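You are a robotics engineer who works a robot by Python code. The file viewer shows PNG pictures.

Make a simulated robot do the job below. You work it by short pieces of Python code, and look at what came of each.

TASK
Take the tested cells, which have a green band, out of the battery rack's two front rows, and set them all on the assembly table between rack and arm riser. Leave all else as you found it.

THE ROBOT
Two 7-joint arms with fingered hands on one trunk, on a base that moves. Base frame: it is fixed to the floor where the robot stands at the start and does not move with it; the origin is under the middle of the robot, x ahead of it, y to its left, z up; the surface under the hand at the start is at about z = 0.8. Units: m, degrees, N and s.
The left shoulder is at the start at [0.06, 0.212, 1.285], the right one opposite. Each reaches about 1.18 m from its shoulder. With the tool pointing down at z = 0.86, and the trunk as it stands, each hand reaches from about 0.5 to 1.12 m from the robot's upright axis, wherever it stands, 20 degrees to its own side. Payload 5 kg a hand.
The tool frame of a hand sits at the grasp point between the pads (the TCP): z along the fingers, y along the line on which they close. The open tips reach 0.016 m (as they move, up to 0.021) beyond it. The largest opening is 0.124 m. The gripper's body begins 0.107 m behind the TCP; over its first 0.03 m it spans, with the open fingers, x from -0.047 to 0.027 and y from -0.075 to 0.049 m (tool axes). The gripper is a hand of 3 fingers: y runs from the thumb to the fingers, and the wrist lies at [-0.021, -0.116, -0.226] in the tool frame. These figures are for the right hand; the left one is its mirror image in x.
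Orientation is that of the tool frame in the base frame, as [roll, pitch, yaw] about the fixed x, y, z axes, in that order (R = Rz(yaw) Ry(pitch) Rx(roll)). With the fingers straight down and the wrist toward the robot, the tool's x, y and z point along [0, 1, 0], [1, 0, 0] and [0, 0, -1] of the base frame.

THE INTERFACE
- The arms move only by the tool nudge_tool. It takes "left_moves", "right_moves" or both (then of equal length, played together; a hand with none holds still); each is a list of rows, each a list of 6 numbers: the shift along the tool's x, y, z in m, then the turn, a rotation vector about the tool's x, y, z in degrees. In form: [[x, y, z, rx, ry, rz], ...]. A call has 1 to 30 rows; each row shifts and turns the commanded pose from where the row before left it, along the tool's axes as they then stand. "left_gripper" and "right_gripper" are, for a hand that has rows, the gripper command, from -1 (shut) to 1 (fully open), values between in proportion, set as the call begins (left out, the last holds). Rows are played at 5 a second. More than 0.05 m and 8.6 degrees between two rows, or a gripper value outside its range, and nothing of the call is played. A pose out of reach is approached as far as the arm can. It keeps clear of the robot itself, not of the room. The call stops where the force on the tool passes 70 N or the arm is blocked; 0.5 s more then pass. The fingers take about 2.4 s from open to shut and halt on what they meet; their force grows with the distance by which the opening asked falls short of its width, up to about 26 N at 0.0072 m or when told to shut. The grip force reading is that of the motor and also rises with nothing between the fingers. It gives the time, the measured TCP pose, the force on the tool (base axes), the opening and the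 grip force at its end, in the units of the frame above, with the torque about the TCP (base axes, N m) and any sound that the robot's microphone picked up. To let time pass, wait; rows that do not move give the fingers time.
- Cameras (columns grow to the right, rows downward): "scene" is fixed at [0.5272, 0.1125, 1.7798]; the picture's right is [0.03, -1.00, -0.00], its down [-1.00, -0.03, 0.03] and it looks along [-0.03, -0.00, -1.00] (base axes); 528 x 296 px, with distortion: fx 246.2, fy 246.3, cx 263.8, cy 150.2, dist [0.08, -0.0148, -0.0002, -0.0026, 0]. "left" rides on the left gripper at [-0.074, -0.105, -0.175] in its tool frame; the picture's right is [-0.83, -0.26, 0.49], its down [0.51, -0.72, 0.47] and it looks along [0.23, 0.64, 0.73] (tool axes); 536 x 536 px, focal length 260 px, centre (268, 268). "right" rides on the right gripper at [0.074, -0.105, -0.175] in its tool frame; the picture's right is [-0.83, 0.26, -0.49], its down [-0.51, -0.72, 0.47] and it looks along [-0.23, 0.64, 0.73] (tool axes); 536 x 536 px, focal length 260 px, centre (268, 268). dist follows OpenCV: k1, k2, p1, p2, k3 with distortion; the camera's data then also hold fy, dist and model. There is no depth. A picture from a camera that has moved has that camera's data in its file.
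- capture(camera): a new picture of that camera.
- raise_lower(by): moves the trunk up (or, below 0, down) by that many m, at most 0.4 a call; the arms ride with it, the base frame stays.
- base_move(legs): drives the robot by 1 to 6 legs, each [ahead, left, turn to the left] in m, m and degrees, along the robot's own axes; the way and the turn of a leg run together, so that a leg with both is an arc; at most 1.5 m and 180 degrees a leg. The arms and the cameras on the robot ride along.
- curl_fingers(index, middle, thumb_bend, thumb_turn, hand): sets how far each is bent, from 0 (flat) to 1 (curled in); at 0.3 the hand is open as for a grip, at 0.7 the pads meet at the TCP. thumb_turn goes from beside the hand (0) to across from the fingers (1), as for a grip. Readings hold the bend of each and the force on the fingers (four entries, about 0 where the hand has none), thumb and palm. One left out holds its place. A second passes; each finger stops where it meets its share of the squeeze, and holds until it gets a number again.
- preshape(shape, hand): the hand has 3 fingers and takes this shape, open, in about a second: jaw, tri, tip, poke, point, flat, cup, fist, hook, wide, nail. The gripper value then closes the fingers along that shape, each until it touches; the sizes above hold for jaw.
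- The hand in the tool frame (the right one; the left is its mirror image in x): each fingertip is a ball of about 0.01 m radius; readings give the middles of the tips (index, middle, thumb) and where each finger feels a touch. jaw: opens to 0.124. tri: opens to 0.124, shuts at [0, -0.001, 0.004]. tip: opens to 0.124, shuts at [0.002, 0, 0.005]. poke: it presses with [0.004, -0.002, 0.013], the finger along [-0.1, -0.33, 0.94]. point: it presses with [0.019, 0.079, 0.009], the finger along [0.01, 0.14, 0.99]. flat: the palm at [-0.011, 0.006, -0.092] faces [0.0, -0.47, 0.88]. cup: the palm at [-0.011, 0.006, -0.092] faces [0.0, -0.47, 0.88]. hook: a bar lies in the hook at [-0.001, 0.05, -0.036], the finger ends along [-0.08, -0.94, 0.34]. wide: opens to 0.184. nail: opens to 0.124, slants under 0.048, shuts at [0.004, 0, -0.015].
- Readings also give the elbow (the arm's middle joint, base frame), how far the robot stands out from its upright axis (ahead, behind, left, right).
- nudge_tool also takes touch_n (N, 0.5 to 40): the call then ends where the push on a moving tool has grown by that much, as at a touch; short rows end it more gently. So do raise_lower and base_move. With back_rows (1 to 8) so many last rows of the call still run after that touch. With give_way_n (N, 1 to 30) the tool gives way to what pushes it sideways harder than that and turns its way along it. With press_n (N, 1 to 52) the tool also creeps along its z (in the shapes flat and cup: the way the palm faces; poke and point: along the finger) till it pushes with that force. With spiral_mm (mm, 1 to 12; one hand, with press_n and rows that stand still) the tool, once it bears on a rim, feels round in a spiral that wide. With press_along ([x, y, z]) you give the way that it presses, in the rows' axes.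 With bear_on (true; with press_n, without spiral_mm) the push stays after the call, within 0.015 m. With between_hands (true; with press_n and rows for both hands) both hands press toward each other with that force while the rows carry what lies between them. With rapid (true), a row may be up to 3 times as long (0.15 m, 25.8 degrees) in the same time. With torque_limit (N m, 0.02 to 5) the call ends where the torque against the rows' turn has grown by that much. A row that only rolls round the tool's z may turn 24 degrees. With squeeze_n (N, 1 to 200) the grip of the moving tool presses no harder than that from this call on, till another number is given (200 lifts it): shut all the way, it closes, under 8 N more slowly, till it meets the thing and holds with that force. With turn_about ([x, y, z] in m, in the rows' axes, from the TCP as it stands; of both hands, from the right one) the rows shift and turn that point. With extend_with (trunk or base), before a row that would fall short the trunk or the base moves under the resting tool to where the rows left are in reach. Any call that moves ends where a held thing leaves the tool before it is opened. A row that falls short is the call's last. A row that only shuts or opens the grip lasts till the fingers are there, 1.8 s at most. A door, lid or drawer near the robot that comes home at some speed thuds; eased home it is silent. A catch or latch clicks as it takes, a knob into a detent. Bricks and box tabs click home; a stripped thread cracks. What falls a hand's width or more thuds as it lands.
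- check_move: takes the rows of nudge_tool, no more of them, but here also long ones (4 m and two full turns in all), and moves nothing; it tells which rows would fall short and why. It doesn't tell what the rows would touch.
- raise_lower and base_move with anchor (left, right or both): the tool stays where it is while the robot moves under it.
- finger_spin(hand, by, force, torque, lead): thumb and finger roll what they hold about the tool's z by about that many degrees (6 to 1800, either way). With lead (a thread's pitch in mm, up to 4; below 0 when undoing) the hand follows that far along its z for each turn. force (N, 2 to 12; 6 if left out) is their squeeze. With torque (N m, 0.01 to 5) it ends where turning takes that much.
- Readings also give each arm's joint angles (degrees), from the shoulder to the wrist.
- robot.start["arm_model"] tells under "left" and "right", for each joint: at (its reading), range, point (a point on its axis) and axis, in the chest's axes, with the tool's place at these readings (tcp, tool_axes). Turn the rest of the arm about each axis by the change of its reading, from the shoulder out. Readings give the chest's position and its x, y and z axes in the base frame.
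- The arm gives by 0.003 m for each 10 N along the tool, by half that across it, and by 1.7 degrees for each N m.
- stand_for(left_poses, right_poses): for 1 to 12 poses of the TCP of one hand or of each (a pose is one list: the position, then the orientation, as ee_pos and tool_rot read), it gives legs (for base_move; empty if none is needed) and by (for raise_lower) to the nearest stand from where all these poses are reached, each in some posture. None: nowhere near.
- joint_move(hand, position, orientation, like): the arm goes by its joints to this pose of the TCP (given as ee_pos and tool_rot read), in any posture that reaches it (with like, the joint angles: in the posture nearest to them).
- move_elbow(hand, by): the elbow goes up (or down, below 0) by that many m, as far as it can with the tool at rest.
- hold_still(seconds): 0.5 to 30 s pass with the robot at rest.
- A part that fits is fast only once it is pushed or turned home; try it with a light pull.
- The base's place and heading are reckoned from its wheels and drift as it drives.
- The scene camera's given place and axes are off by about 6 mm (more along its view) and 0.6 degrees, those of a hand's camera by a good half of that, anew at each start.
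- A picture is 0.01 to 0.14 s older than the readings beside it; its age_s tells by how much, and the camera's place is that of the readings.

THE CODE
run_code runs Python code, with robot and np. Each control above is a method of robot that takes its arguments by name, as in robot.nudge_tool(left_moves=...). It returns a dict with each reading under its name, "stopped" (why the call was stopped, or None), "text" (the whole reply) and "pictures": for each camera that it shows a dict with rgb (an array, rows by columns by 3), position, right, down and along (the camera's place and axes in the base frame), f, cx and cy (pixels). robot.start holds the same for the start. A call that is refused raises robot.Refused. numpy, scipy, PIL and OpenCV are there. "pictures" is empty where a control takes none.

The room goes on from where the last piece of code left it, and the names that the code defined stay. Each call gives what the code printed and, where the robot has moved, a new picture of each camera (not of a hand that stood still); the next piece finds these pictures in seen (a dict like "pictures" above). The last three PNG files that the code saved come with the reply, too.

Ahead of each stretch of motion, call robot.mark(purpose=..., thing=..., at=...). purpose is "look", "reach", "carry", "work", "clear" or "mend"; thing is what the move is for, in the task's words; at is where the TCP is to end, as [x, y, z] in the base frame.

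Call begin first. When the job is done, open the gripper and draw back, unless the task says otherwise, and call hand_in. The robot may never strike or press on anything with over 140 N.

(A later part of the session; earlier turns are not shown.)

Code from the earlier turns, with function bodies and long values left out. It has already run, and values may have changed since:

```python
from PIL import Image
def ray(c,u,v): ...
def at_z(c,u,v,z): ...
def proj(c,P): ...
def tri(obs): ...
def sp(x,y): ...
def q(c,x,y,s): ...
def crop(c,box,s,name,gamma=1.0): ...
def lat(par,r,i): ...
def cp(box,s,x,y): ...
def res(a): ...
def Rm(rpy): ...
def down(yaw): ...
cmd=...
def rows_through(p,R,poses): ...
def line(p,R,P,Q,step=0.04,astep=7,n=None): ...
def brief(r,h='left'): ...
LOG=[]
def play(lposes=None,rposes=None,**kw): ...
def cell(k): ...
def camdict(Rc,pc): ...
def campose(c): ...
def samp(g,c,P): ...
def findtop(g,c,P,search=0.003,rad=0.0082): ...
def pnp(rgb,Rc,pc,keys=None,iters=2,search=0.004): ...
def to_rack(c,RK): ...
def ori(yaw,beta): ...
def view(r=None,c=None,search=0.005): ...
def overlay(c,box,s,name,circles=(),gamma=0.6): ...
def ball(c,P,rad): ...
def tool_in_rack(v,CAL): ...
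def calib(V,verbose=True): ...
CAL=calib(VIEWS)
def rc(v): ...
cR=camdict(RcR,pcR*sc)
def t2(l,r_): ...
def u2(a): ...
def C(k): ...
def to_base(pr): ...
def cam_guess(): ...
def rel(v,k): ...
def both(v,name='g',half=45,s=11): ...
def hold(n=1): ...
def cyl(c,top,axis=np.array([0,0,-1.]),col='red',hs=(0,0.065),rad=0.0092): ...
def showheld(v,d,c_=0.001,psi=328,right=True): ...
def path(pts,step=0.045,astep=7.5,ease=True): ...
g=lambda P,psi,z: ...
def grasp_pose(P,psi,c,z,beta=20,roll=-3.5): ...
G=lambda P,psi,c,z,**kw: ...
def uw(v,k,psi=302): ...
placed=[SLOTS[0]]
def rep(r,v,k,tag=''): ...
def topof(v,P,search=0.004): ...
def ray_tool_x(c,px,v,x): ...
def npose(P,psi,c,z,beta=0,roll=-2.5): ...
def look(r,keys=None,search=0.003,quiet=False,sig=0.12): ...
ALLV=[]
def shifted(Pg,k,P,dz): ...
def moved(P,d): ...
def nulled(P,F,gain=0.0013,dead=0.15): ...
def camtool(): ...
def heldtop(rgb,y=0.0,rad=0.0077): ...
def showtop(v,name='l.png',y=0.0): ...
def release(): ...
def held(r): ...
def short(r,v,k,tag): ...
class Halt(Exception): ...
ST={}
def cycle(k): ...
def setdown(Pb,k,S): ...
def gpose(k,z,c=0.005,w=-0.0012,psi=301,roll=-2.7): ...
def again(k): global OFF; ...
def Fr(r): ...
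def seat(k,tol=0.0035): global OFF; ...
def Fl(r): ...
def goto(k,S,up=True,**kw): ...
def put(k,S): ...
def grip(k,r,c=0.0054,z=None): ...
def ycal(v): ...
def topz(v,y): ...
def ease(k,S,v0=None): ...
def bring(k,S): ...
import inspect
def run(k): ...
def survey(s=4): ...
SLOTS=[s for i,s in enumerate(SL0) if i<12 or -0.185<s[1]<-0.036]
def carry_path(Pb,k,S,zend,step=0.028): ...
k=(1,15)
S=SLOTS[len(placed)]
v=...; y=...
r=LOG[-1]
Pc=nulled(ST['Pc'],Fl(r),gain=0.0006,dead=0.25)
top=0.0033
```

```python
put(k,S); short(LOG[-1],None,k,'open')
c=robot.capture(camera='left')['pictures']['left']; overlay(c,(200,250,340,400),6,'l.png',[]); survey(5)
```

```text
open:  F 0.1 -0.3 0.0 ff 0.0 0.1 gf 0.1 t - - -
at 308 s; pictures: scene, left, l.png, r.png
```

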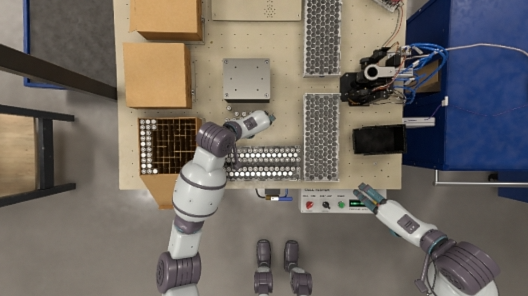

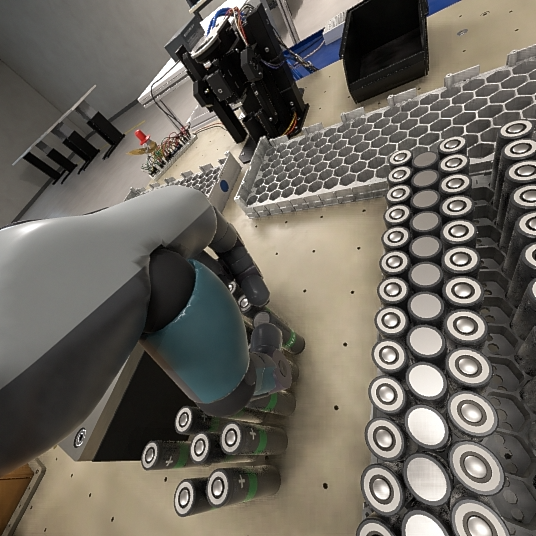

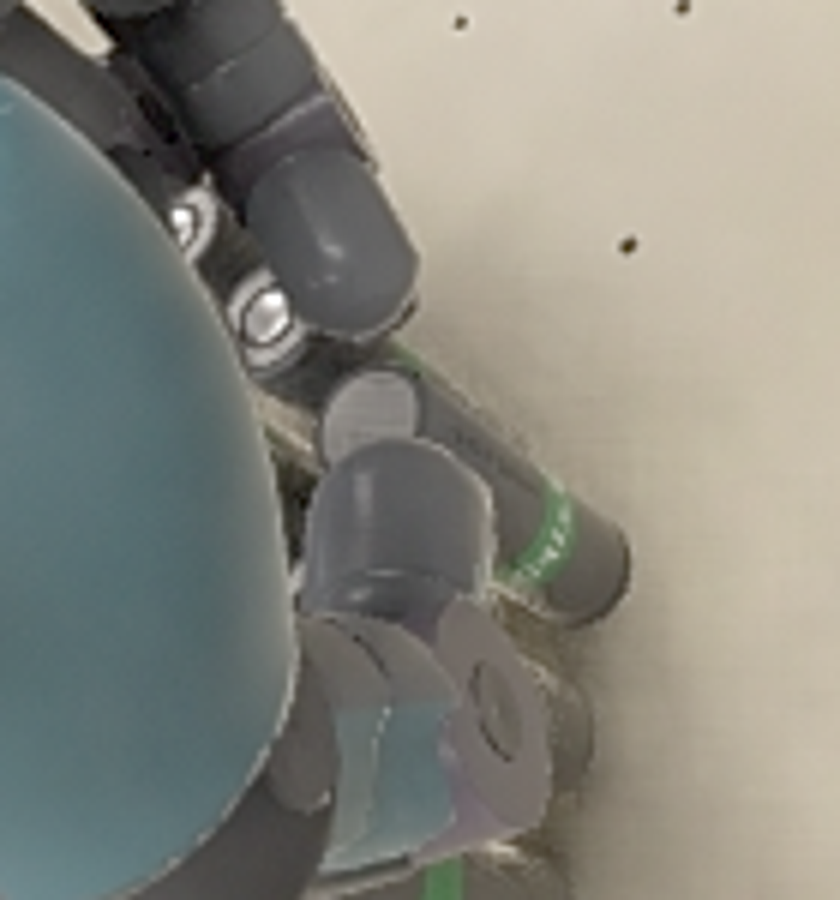

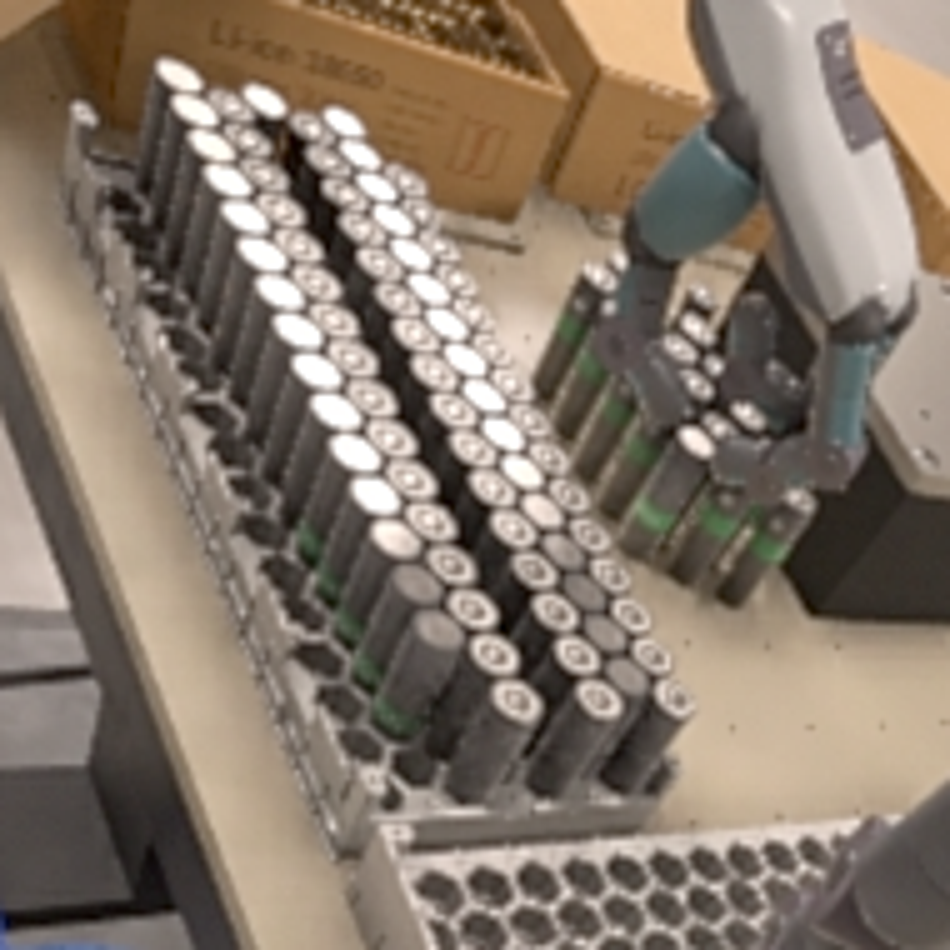

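```python
src=inspect.getsource(ease).replace("if h1[1]-h0[1]>1.1 or","if h1[1]-h0[1]>2.1 or (h1[1]-h0[1]>1.1 and h1[1]>-9.5) or")
exec(src)
k=(1,14); S=SLOTS[len(placed)]
ok=run(k); survey()
```

```text
cell (1, 14) n 18 off [ 1.   1.9 -1. ]
  down: index: u -5.8 w -19.5 z 5.2 | thumb: u -5.1 w 19.7 z 5.4 F -1.8 0.8 3.7 ff 3.5 0.4 gf 0.1 t (-2.7,26.9,-8.4) - (5.1,-17.8,-9.9) 
  shut:  F -2.3 0.7 3.0 ff 8.4 7.8 gf 4.6 t (-0.8,13.6,-6.8) - (2.8,-11.8,-5.7) 
  seated top in tool [  0.4  -2.7 -10.8] index: u -6.7 w -17.1 z 3.8 | thumb: u -3.7 w 15.4 z 4.4
  up1:  F -0.8 0.7 2.4 ff 7.1 6.6 gf 4.6 t (-1.2,12.7,-7.0) - (2.3,-11.7,-5.9) 
  null:  F 0.4 0.2 0.6 ff 4.0 3.4 gf 3.0 t (0.1,11.1,-6.3) - (1.1,-9.7,-5.4) 
  up5 [  0.63 -10.88] top 4.8: index: u -7.8 w -15.8 z 8.5 | thumb: u -6.1 w 18.0 z 9.9 F 0.2 0.0 -0.5 ff 3.1 3.2 gf 2.8 t (-0.5,7.7,-6.3) - (1.2,-10.4,-6.3) 
  over [ 0.97 -9.99] z 0.8575:  F 0.2 0.4 -0.0 ff 3.2 3.1 gf 3.0 t (1.2,8.3,-6.2) - (1.8,-10.6,-5.0)
at 321 s; pictures: scene, left, r.png
```

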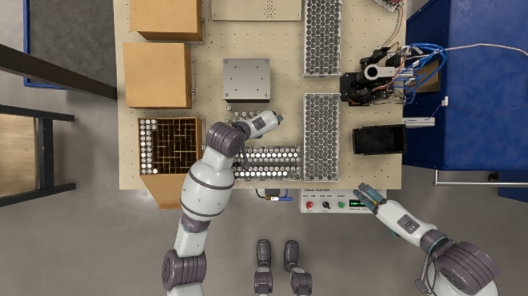

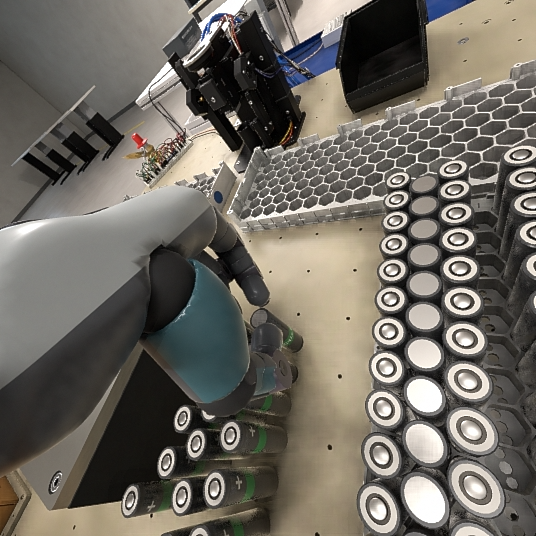

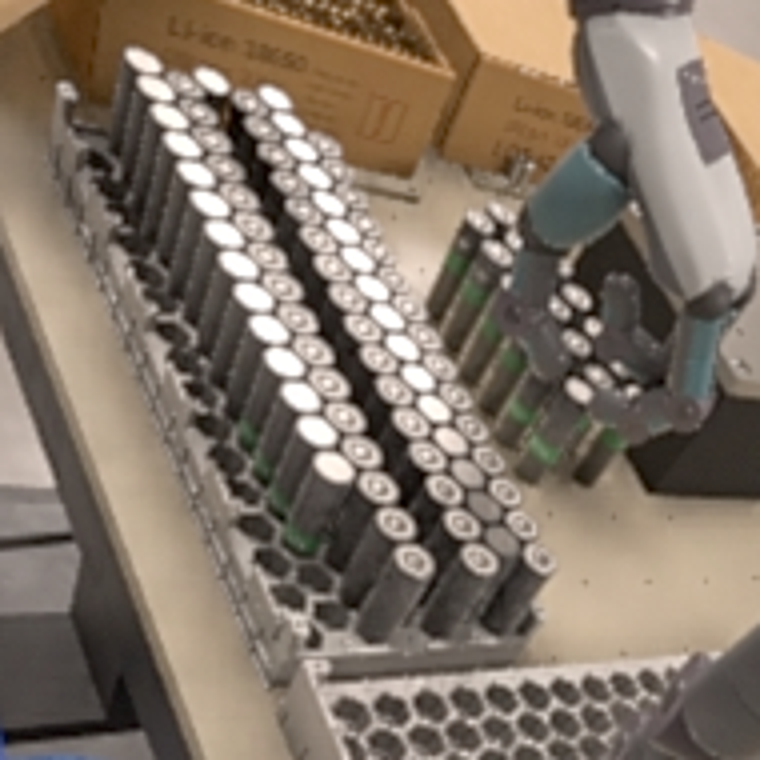

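```python
k=(1,13); S=SLOTS[len(placed)]; print(S)
ok=run(k); survey()
```

```text
[ 0.1714 -0.0575  0.    ]
 cell (1, 13) n 18 off [ 1.   1.8 -0.1]
  down: index: u -5.5 w -19.0 z 4.4 | thumb: u -4.2 w 18.1 z 5.1 F -1.3 1.0 2.6 ff 2.7 0.2 gf 0.1 t (-3.0,26.7,-7.5) - - 
  shut:  F -2.1 0.6 3.4 ff 6.5 5.3 gf 5.1 t (-1.3,16.0,-7.8) - (2.4,-12.4,-8.0) 
  seated top in tool [  1.   -2.6 -11.3] index: u -5.7 w -17.3 z 5.0 | thumb: u -4.8 w 15.9 z 5.9
  up1:  F -0.8 0.3 0.8 ff 4.3 3.8 gf 5.3 t (0.0,12.9,-6.2) - (2.7,-10.5,-7.4) 
  null:  F -0.1 -0.0 -0.1 ff 2.0 2.1 gf 3.2 t (1.7,9.1,-5.6) - (2.0,-10.5,-6.1) 
  up5 [  0.41 -10.98] top 4.5: index: u -7.0 w -18.2 z 8.2 | thumb: u -5.8 w 15.3 z 9.7 F 0.2 0.1 -0.5 ff 2.1 2.0 gf 3.4 t (2.0,8.2,-6.2) - (1.8,-10.1,-6.4) 
  over [  0.82 -10.09] z 0.8572:  F -0.1 0.0 -0.6 ff 3.0 3.0 gf 3.0 t (1.3,7.9,-6.2) - (1.7,-10.4,-6.0)
at 335 s; pictures: scene, left, r.png
```

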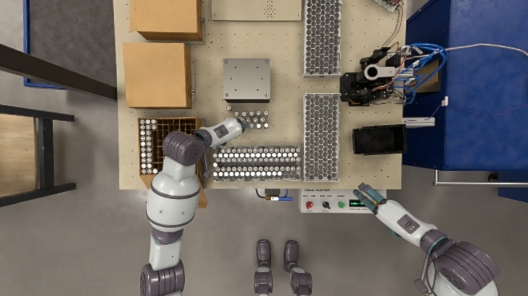

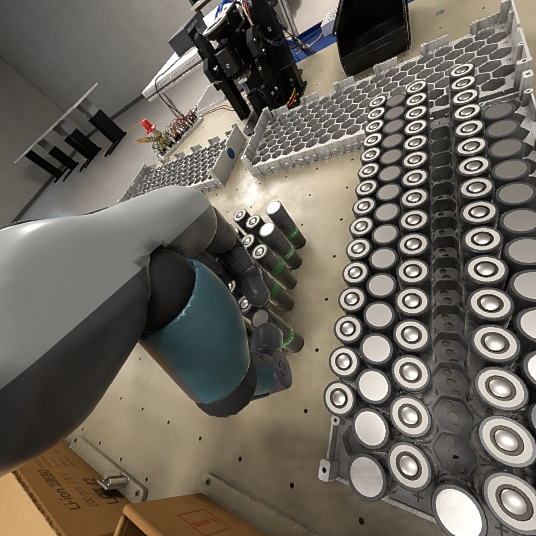

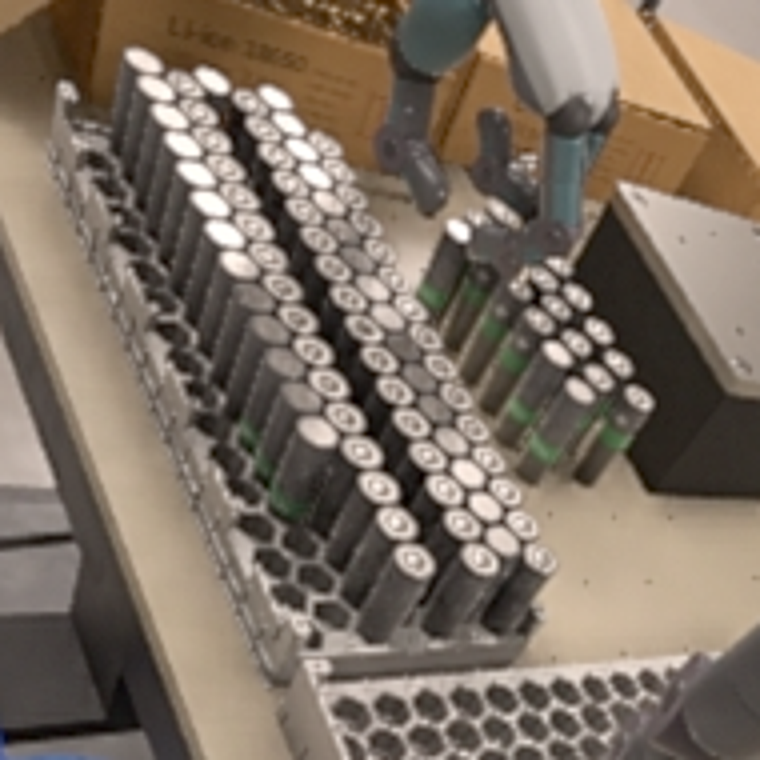

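```python
k=(1,12); S=SLOTS[len(placed)]
ok=run(k); survey()
```

```text
cell (1, 12) n 19 off [0.5 2.8 0.2]
  down: index: u -5.2 w -19.0 z 4.0 | thumb: u -4.4 w 19.4 z 4.8 F -0.5 0.3 1.5 ff 1.8 0.1 gf 0.0 t (-2.0,27.8,-7.3) - - 
  shut:  F 0.4 0.8 2.3 ff 6.2 4.2 gf 4.8 t (-0.9,15.2,-7.4) - (2.5,-9.6,-6.2) 
  seated top in tool [  0.9  -2.2 -11.4] index: u -5.8 w -16.5 z 4.1 | thumb: u -4.1 w 17.0 z 4.2
  up1:  F -0.5 0.3 0.3 ff 2.9 2.7 gf 2.7 t (0.5,11.0,-7.4) - (1.7,-10.9,-7.2) 
  up5 [  1.47 -10.68] top 3.8: index: u -6.0 w -16.3 z 8.6 | thumb: u -4.3 w 17.2 z 8.8 F -0.2 -0.5 -0.0 ff 2.4 2.5 gf 2.9 t (0.5,7.7,-7.4) - (2.0,-10.1,-6.6) 
  over [  0.62 -11.48] z 0.8582:  F 0.1 0.2 -0.7 ff 2.6 2.5 gf 3.5 t (0.0,9.0,-6.2) - (2.5,-9.5,-5.5)
at 348 s; pictures: scene, left, r.png
```

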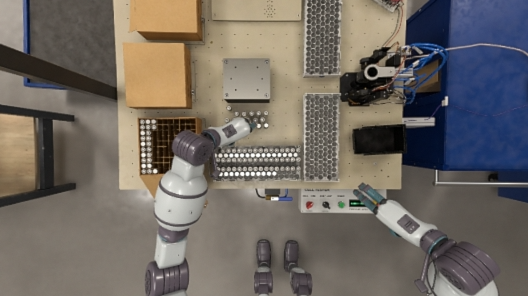

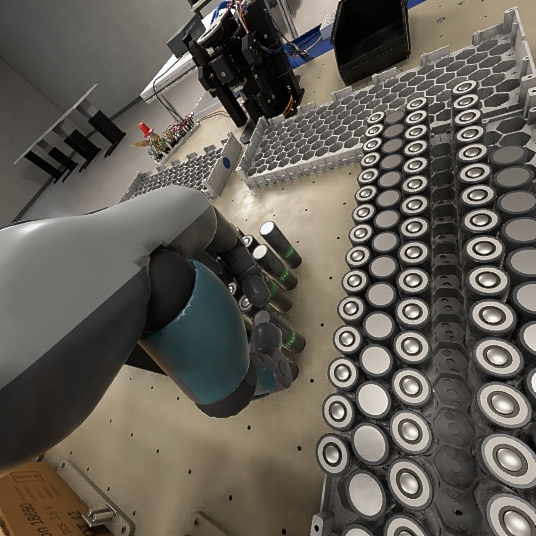

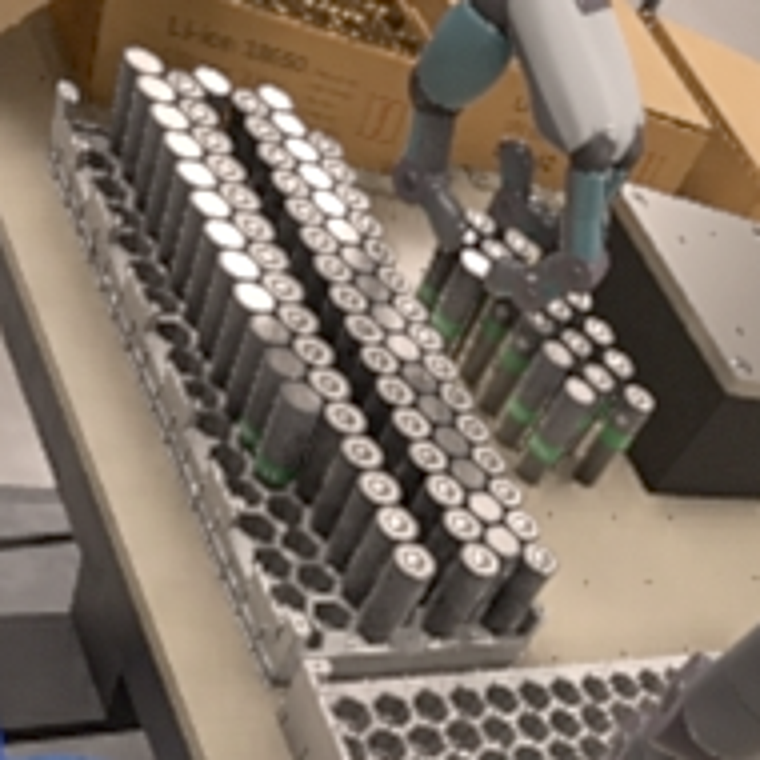

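```python
k=(1,11); S=SLOTS[len(placed)]
ok=run(k); survey()
```

```text
cell (1, 11) n 21 off [0.3 2.3 0.1]
  down: index: u -6.0 w -19.8 z 5.8 | thumb: u -5.6 w 18.9 z 5.1 F -0.8 0.2 1.8 ff 1.8 0.1 gf 0.0 t (-2.5,28.0,-7.4) - - 
  shut:  F -0.6 -0.5 1.4 ff 4.2 3.7 gf 5.3 t (0.1,12.1,-6.9) - (3.2,-9.8,-6.0) 
  seated top in tool [  1.7  -1.7 -11.2] index: u -6.4 w -16.3 z 3.5 | thumb: u -5.2 w 16.2 z 3.9
  up1:  F -0.5 -0.1 0.6 ff 3.2 3.3 gf 4.9 t (1.0,9.3,-7.1) - (2.9,-9.8,-6.0) 
  up5 [  1.95 -10.17] top 3.2: index: u -7.1 w -17.2 z 7.7 | thumb: u -6.0 w 15.3 z 8.1 F -0.2 -0.1 -0.6 ff 3.0 3.1 gf 5.2 t (1.3,9.1,-5.6) - (3.0,-9.3,-5.4) 
  over [ 1.84 -9.65] z 0.8573:  F 0.4 -0.1 -0.7 ff 4.1 4.1 gf 5.4 t (0.1,8.1,-5.6) - (1.7,-10.2,-4.7)
at 361 s; pictures: scene, left, r.png
```

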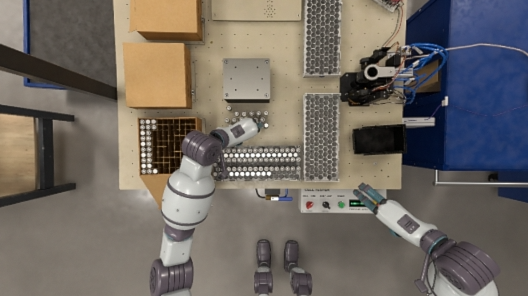

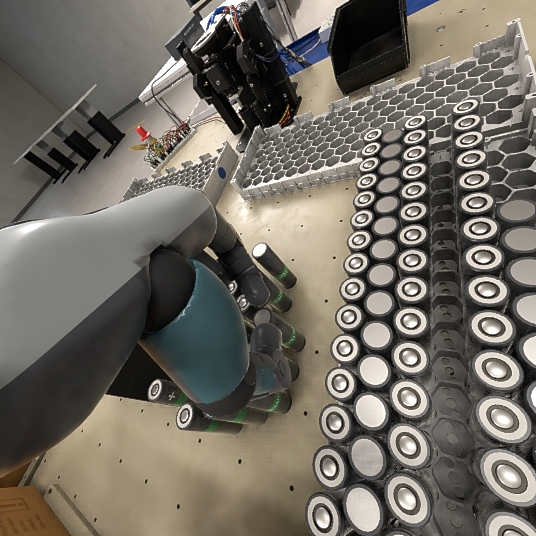

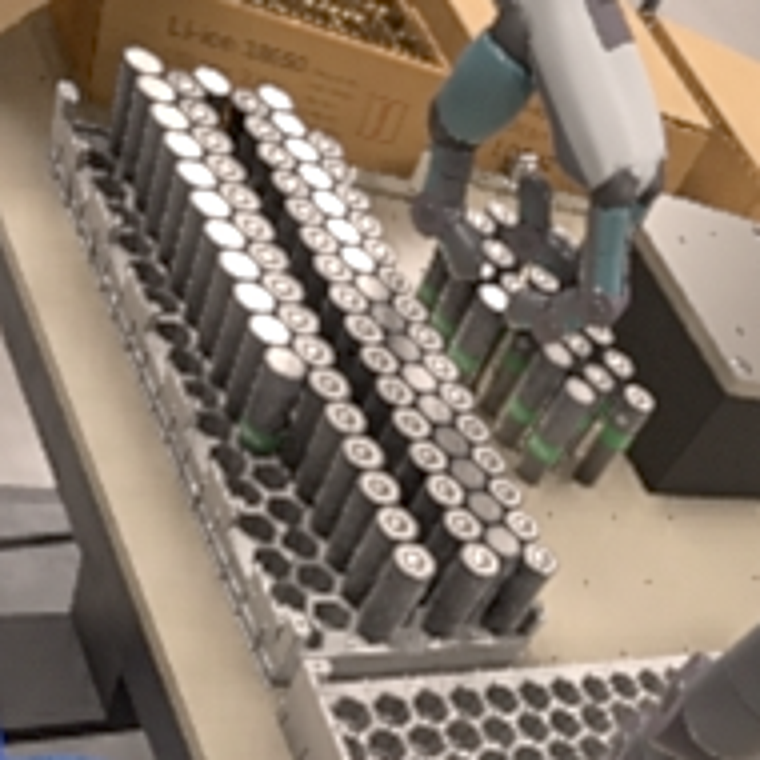

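```python
k=(1,10); S=SLOTS[len(placed)]; n0=len(ALLV)
ok=run(k); survey()
overlay(ALLV[n0]['c'],(150,270,400,536),4,'l.png',[],gamma=0.55)
```

```text
cell (1, 10) n 24 off [ 0.7  1.4 -0.9]
  down: index: u -6.6 w -19.2 z 4.4 | thumb: u -5.8 w 16.9 z 5.8 F -1.2 0.2 3.3 ff 3.1 0.6 gf 0.0 t (-3.3,26.8,-7.6) - (4.6,-18.2,-9.6) 
  shut:  F -0.4 0.6 4.8 ff 7.2 4.8 gf 5.0 t (-0.8,16.5,-6.3) - (2.4,-10.7,-7.0) 
  seated top in tool [  1.5  -2.4 -11.5] index: u -5.8 w -17.7 z 3.5 | thumb: u -5.1 w 14.7 z 5.2
  up1:  F -0.1 0.3 0.4 ff 4.5 4.0 gf 5.1 t (0.3,11.4,-7.0) - (1.8,-9.8,-5.8) 
  up5 [  0.97 -10.38] top 3.5: index: u -5.9 w -17.6 z 8.4 | thumb: u -5.5 w 14.8 z 8.3 F 0.2 0.1 -0.2 ff 2.6 2.6 gf 3.0 t (0.9,8.0,-5.8) - (2.3,-9.8,-5.0) 
  over [ 1.23 -9.55] z 0.8581:  F 0.1 -0.1 -0.6 ff 3.2 3.1 gf 3.1 t (0.8,8.4,-6.6) - (2.1,-10.4,-5.2)
at 374 s; pictures: scene, left, r.png, l.png
```

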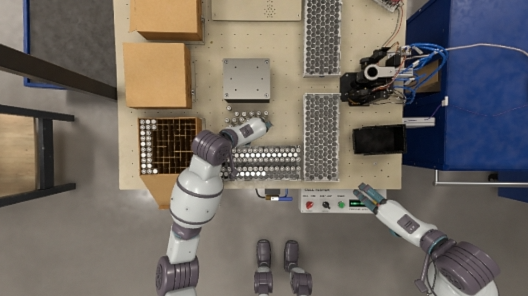

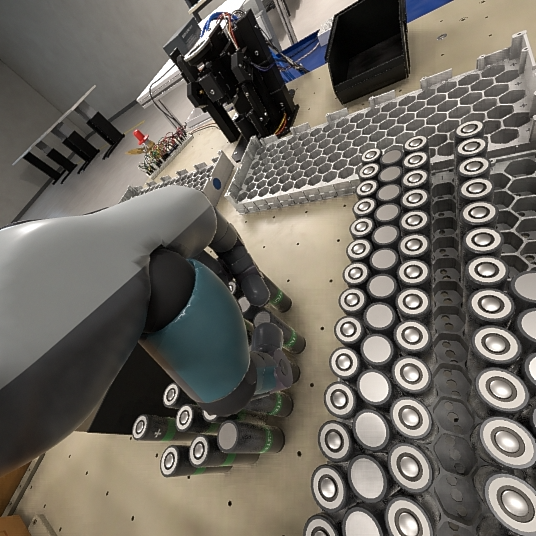

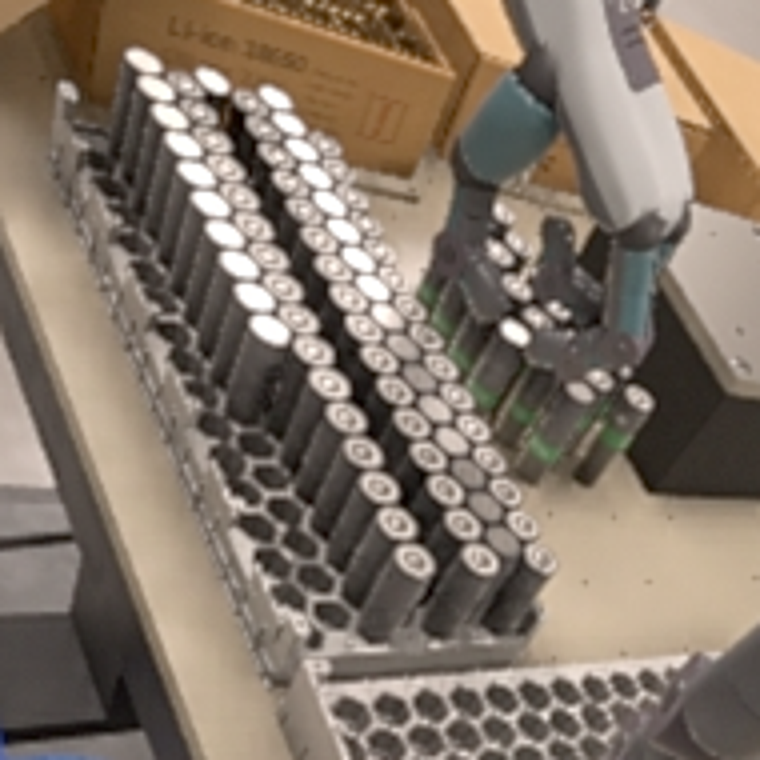

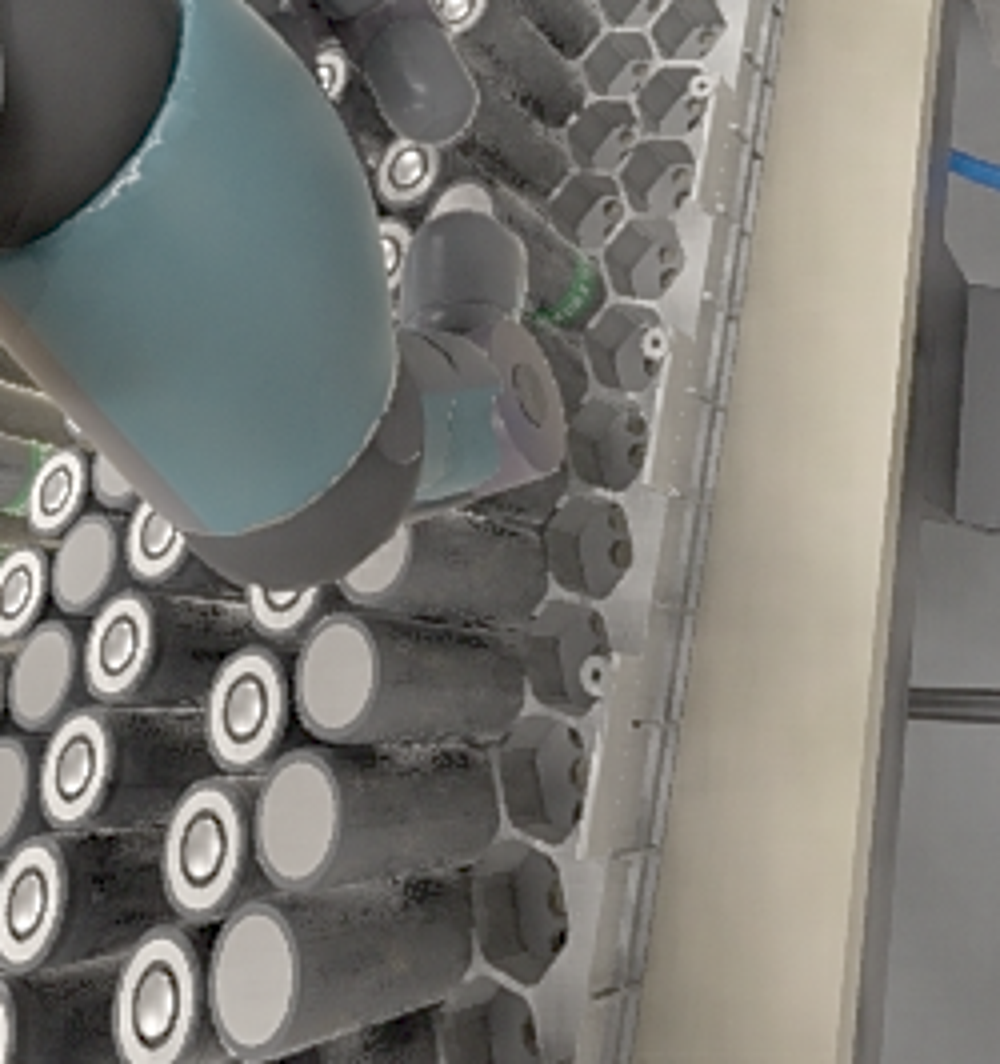

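```python
cs=[robot.capture(camera='right')['pictures']['right'] for i in range(8)]
av=dict(cs[0]); av['rgb']=np.mean([c['rgb'].astype(float) for c in cs],0)
overlay(av,(135,65,215,180),9,'r.png',[],gamma=0.55)
# hand pictures taken over the last front cell
idx=[i for i,v in enumerate(ALLV) if abs(v['pt'][1]+0.003)<0.008 and abs(v['pt'][0])<0.008]; print(idx,len(ALLV))
v=ALLV[idx[-3]]; overlay(v['c'],(230,200,350,400),5,'l.png',[],gamma=0.55)
# green measure along the visible side of every second-row cell
a=av['rgb']; g=a[...,1]-0.5*(a[...,0]+a[...,2])
for j in range(10):
    P=np.array([cell((1,j))*CAL[4]+0.0091*u2(t)+[0,0,z] for t in range(170,215,8) for z in np.arange(-0.052,-0.003,0.001)])
    uv=proj(cR,P).round().astype(int); print(j,round(np.percentile(g[uv[:,1],uv[:,0]],97),1),end=' | ')
print('max green over table cells',g[120:185,225:295].max().round(1))
```

```text
[77, 78, 79, 80] 108
0 -0.2 | 1 -0.4 | 2 -0.3 | 3 -0.5 | 4 -0.9 | 5 -0.6 | 6 -0.6 | 7 -0.5 | 8 -0.3 | 9 -0.9 | max green over table cells 30.5
at 374 s; pictures: r.png, l.png
```

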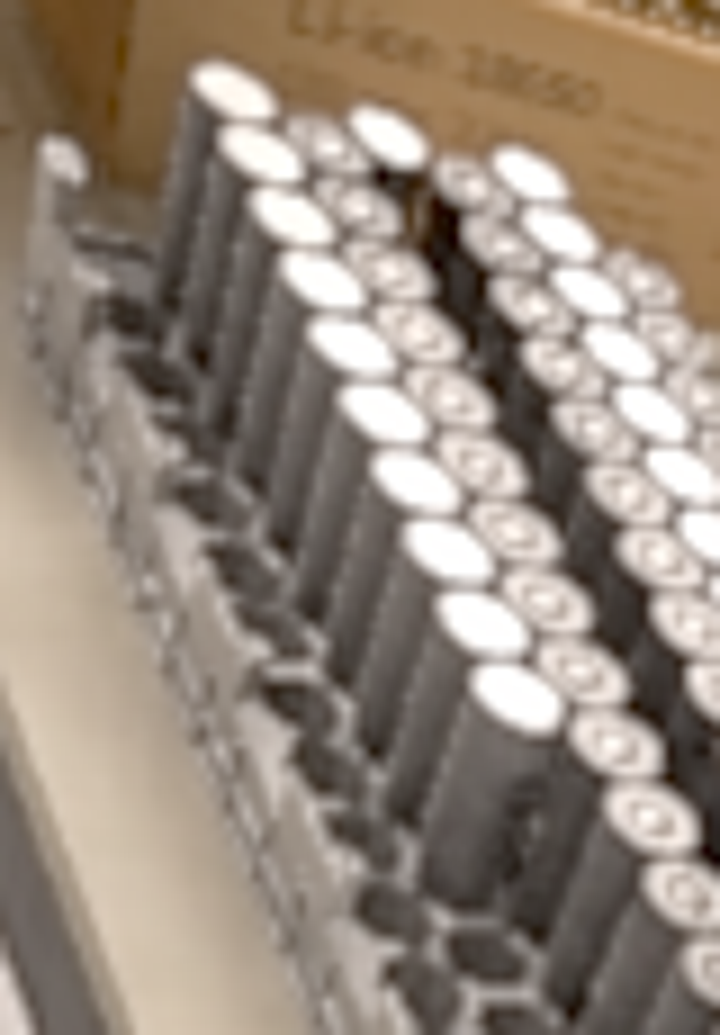

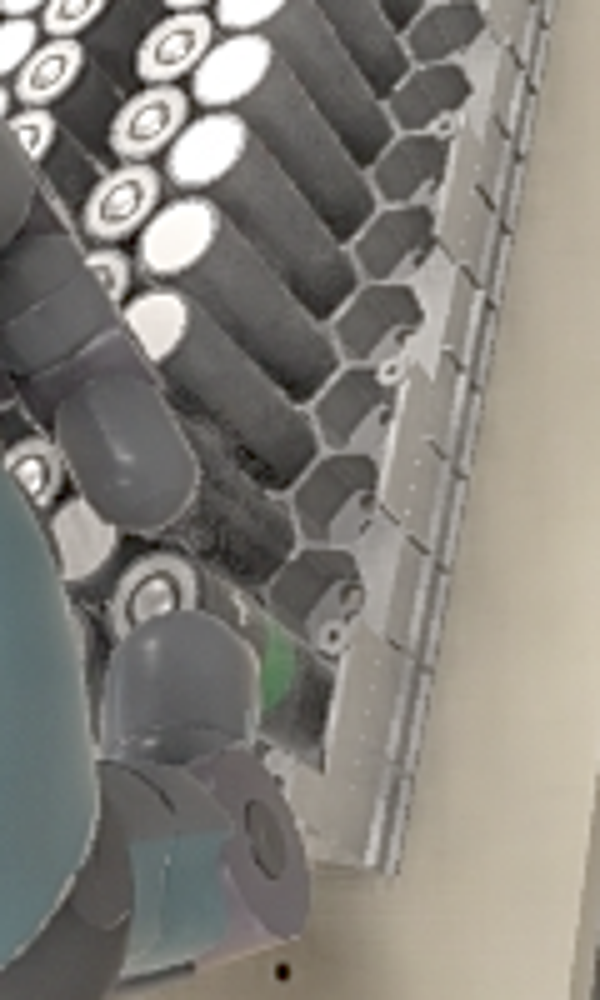

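```python
here=tuple(cmd['left'])
end=(np.array([0.35,0.30,1.0]),here[1])
robot.mark(purpose="clear",thing="tested cells",at=end[0].round(4).tolist())
r=play(path([moved(here,[-0.001,-0.0005,0.012]),moved(here,[-0.012,0,0.04]),moved(here,[-0.04,0.015,0.085])],step=0.04)); print(r['stopped'],r['left_ee_pos'])
r=play(path([end],step=0.035),left_gripper=1); print(r['stopped'],r['left_ee_pos'],r['left_width'])
sc=[robot.capture(camera='scene')['pictures']['scene'] for i in range(8)]
av=dict(sc[0]); av['rgb']=np.mean([c['rgb'].astype(float) for c in sc],0)
overlay(av,(200,50,320,190),8,'s.png',[],gamma=0.8); survey(6)
```

```text
None [0.525, 0.1625, 0.9424]
None [0.3505, 0.2983, 1.0004] 0.1242
at 377 s; pictures: scene, left, s.png, r.png
```

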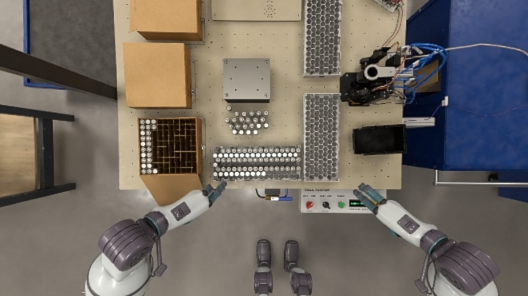

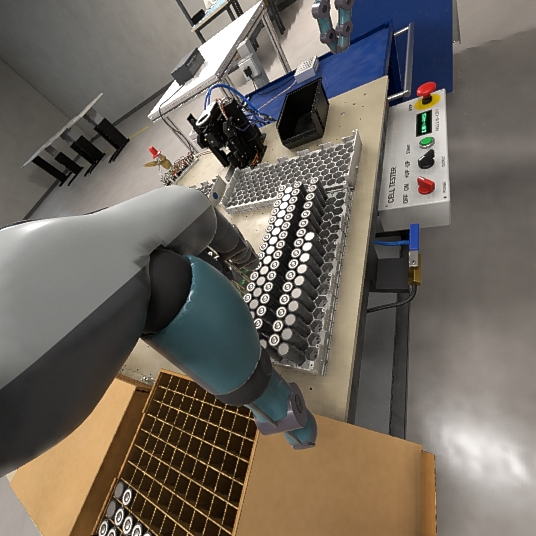

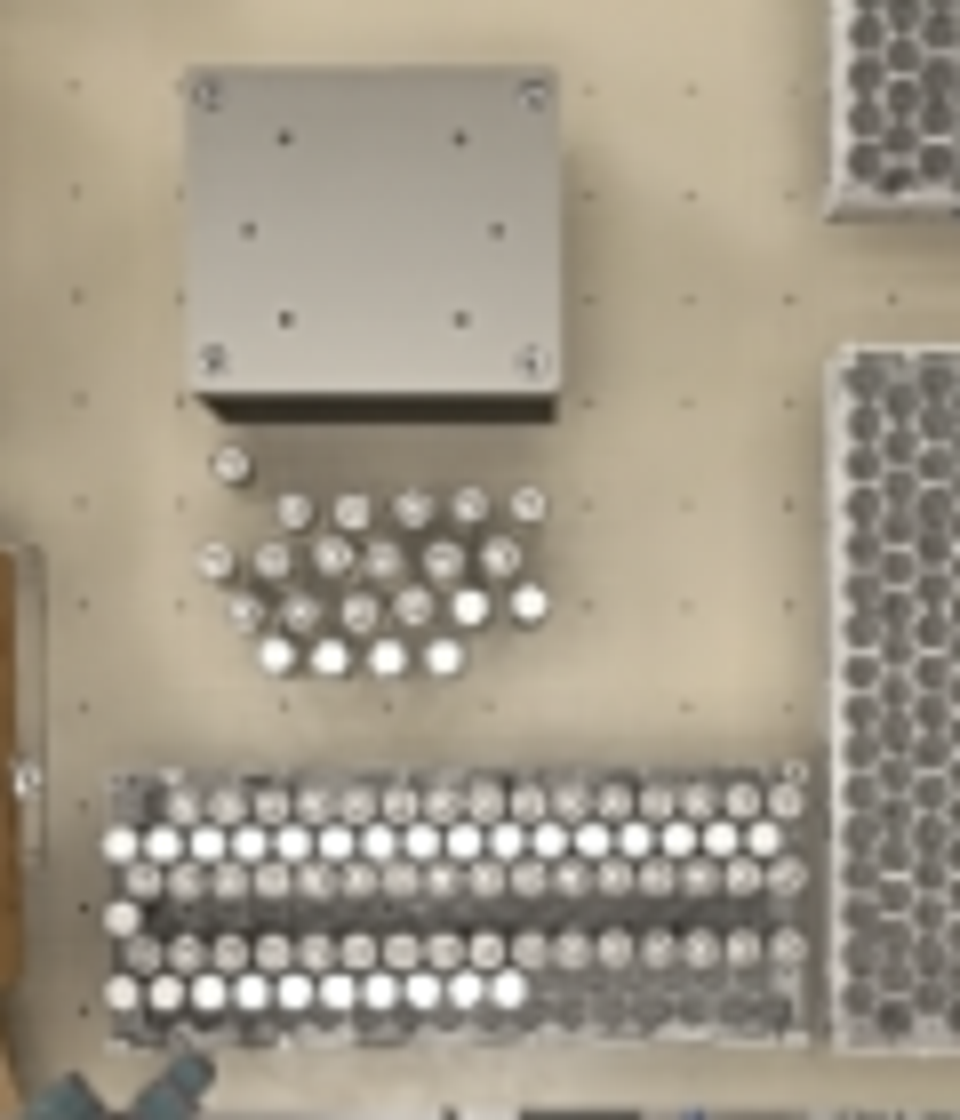

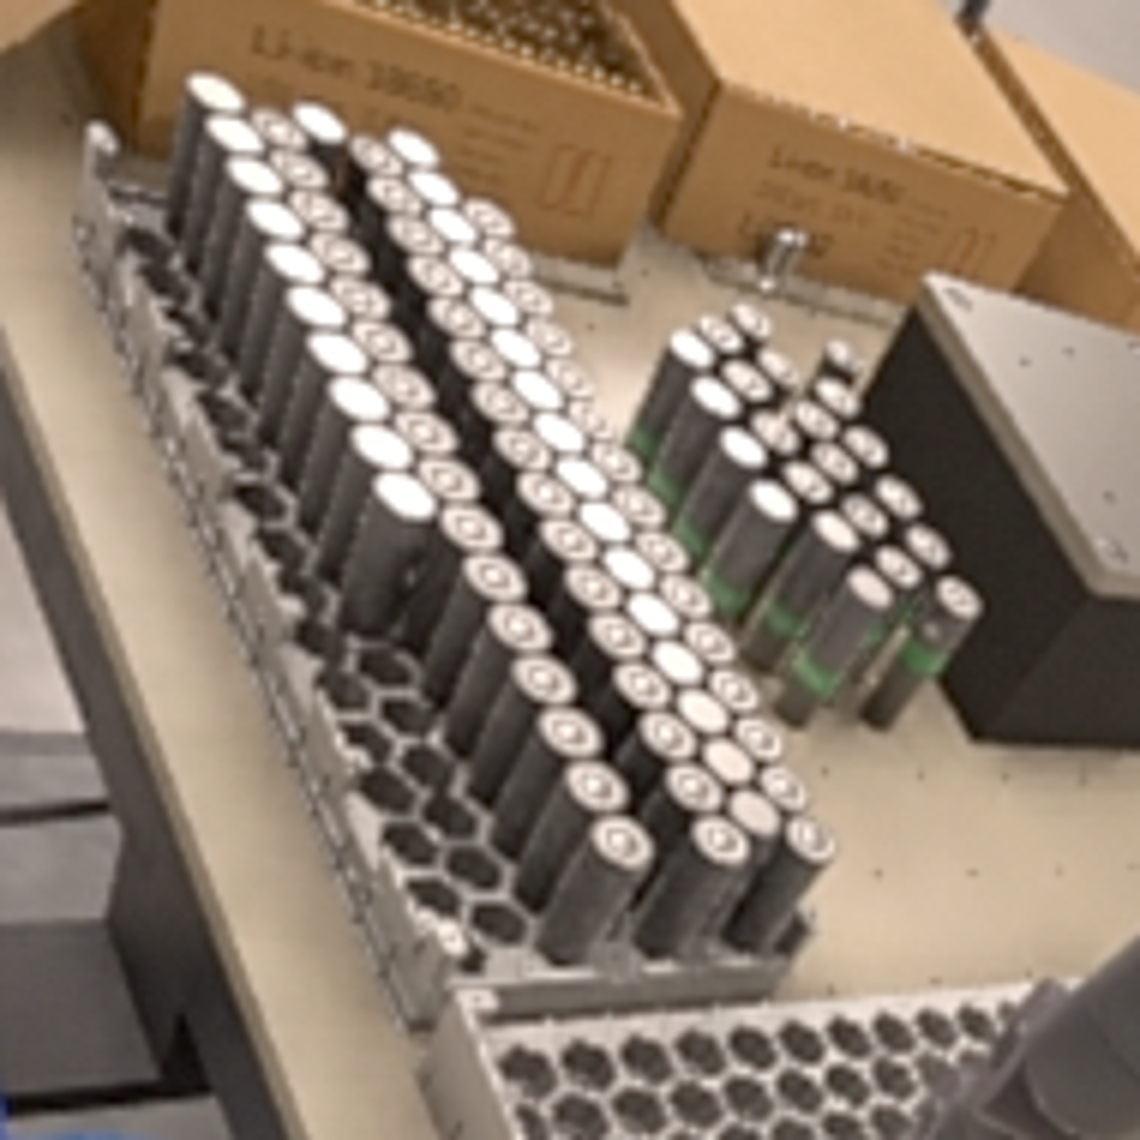

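```python
a0=robot.start['pictures']['scene']['rgb']; a1=av['rgb'].astype(np.uint8)
box=(110,20,420,220)
im=Image.new('RGB',(930,1200))
for i,a in enumerate((a0,a1)): im.paste(Image.fromarray(a).crop(box).resize((930,600),Image.BICUBIC),(0,600*i))
im.save('cmp.png')
```

```text
at 377 s; pictures: cmp.png
```

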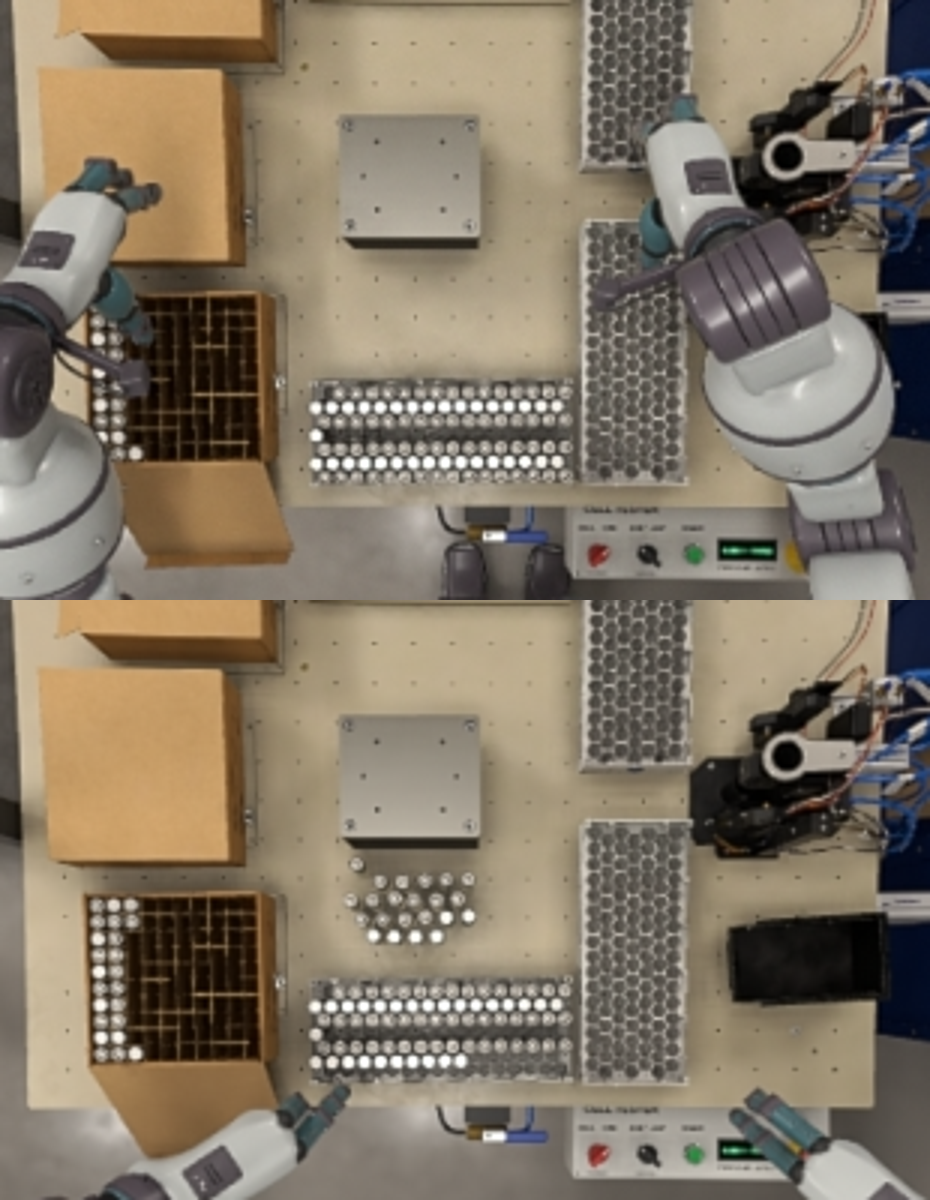

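Request:
hand_in()

```text
Handed in.
```

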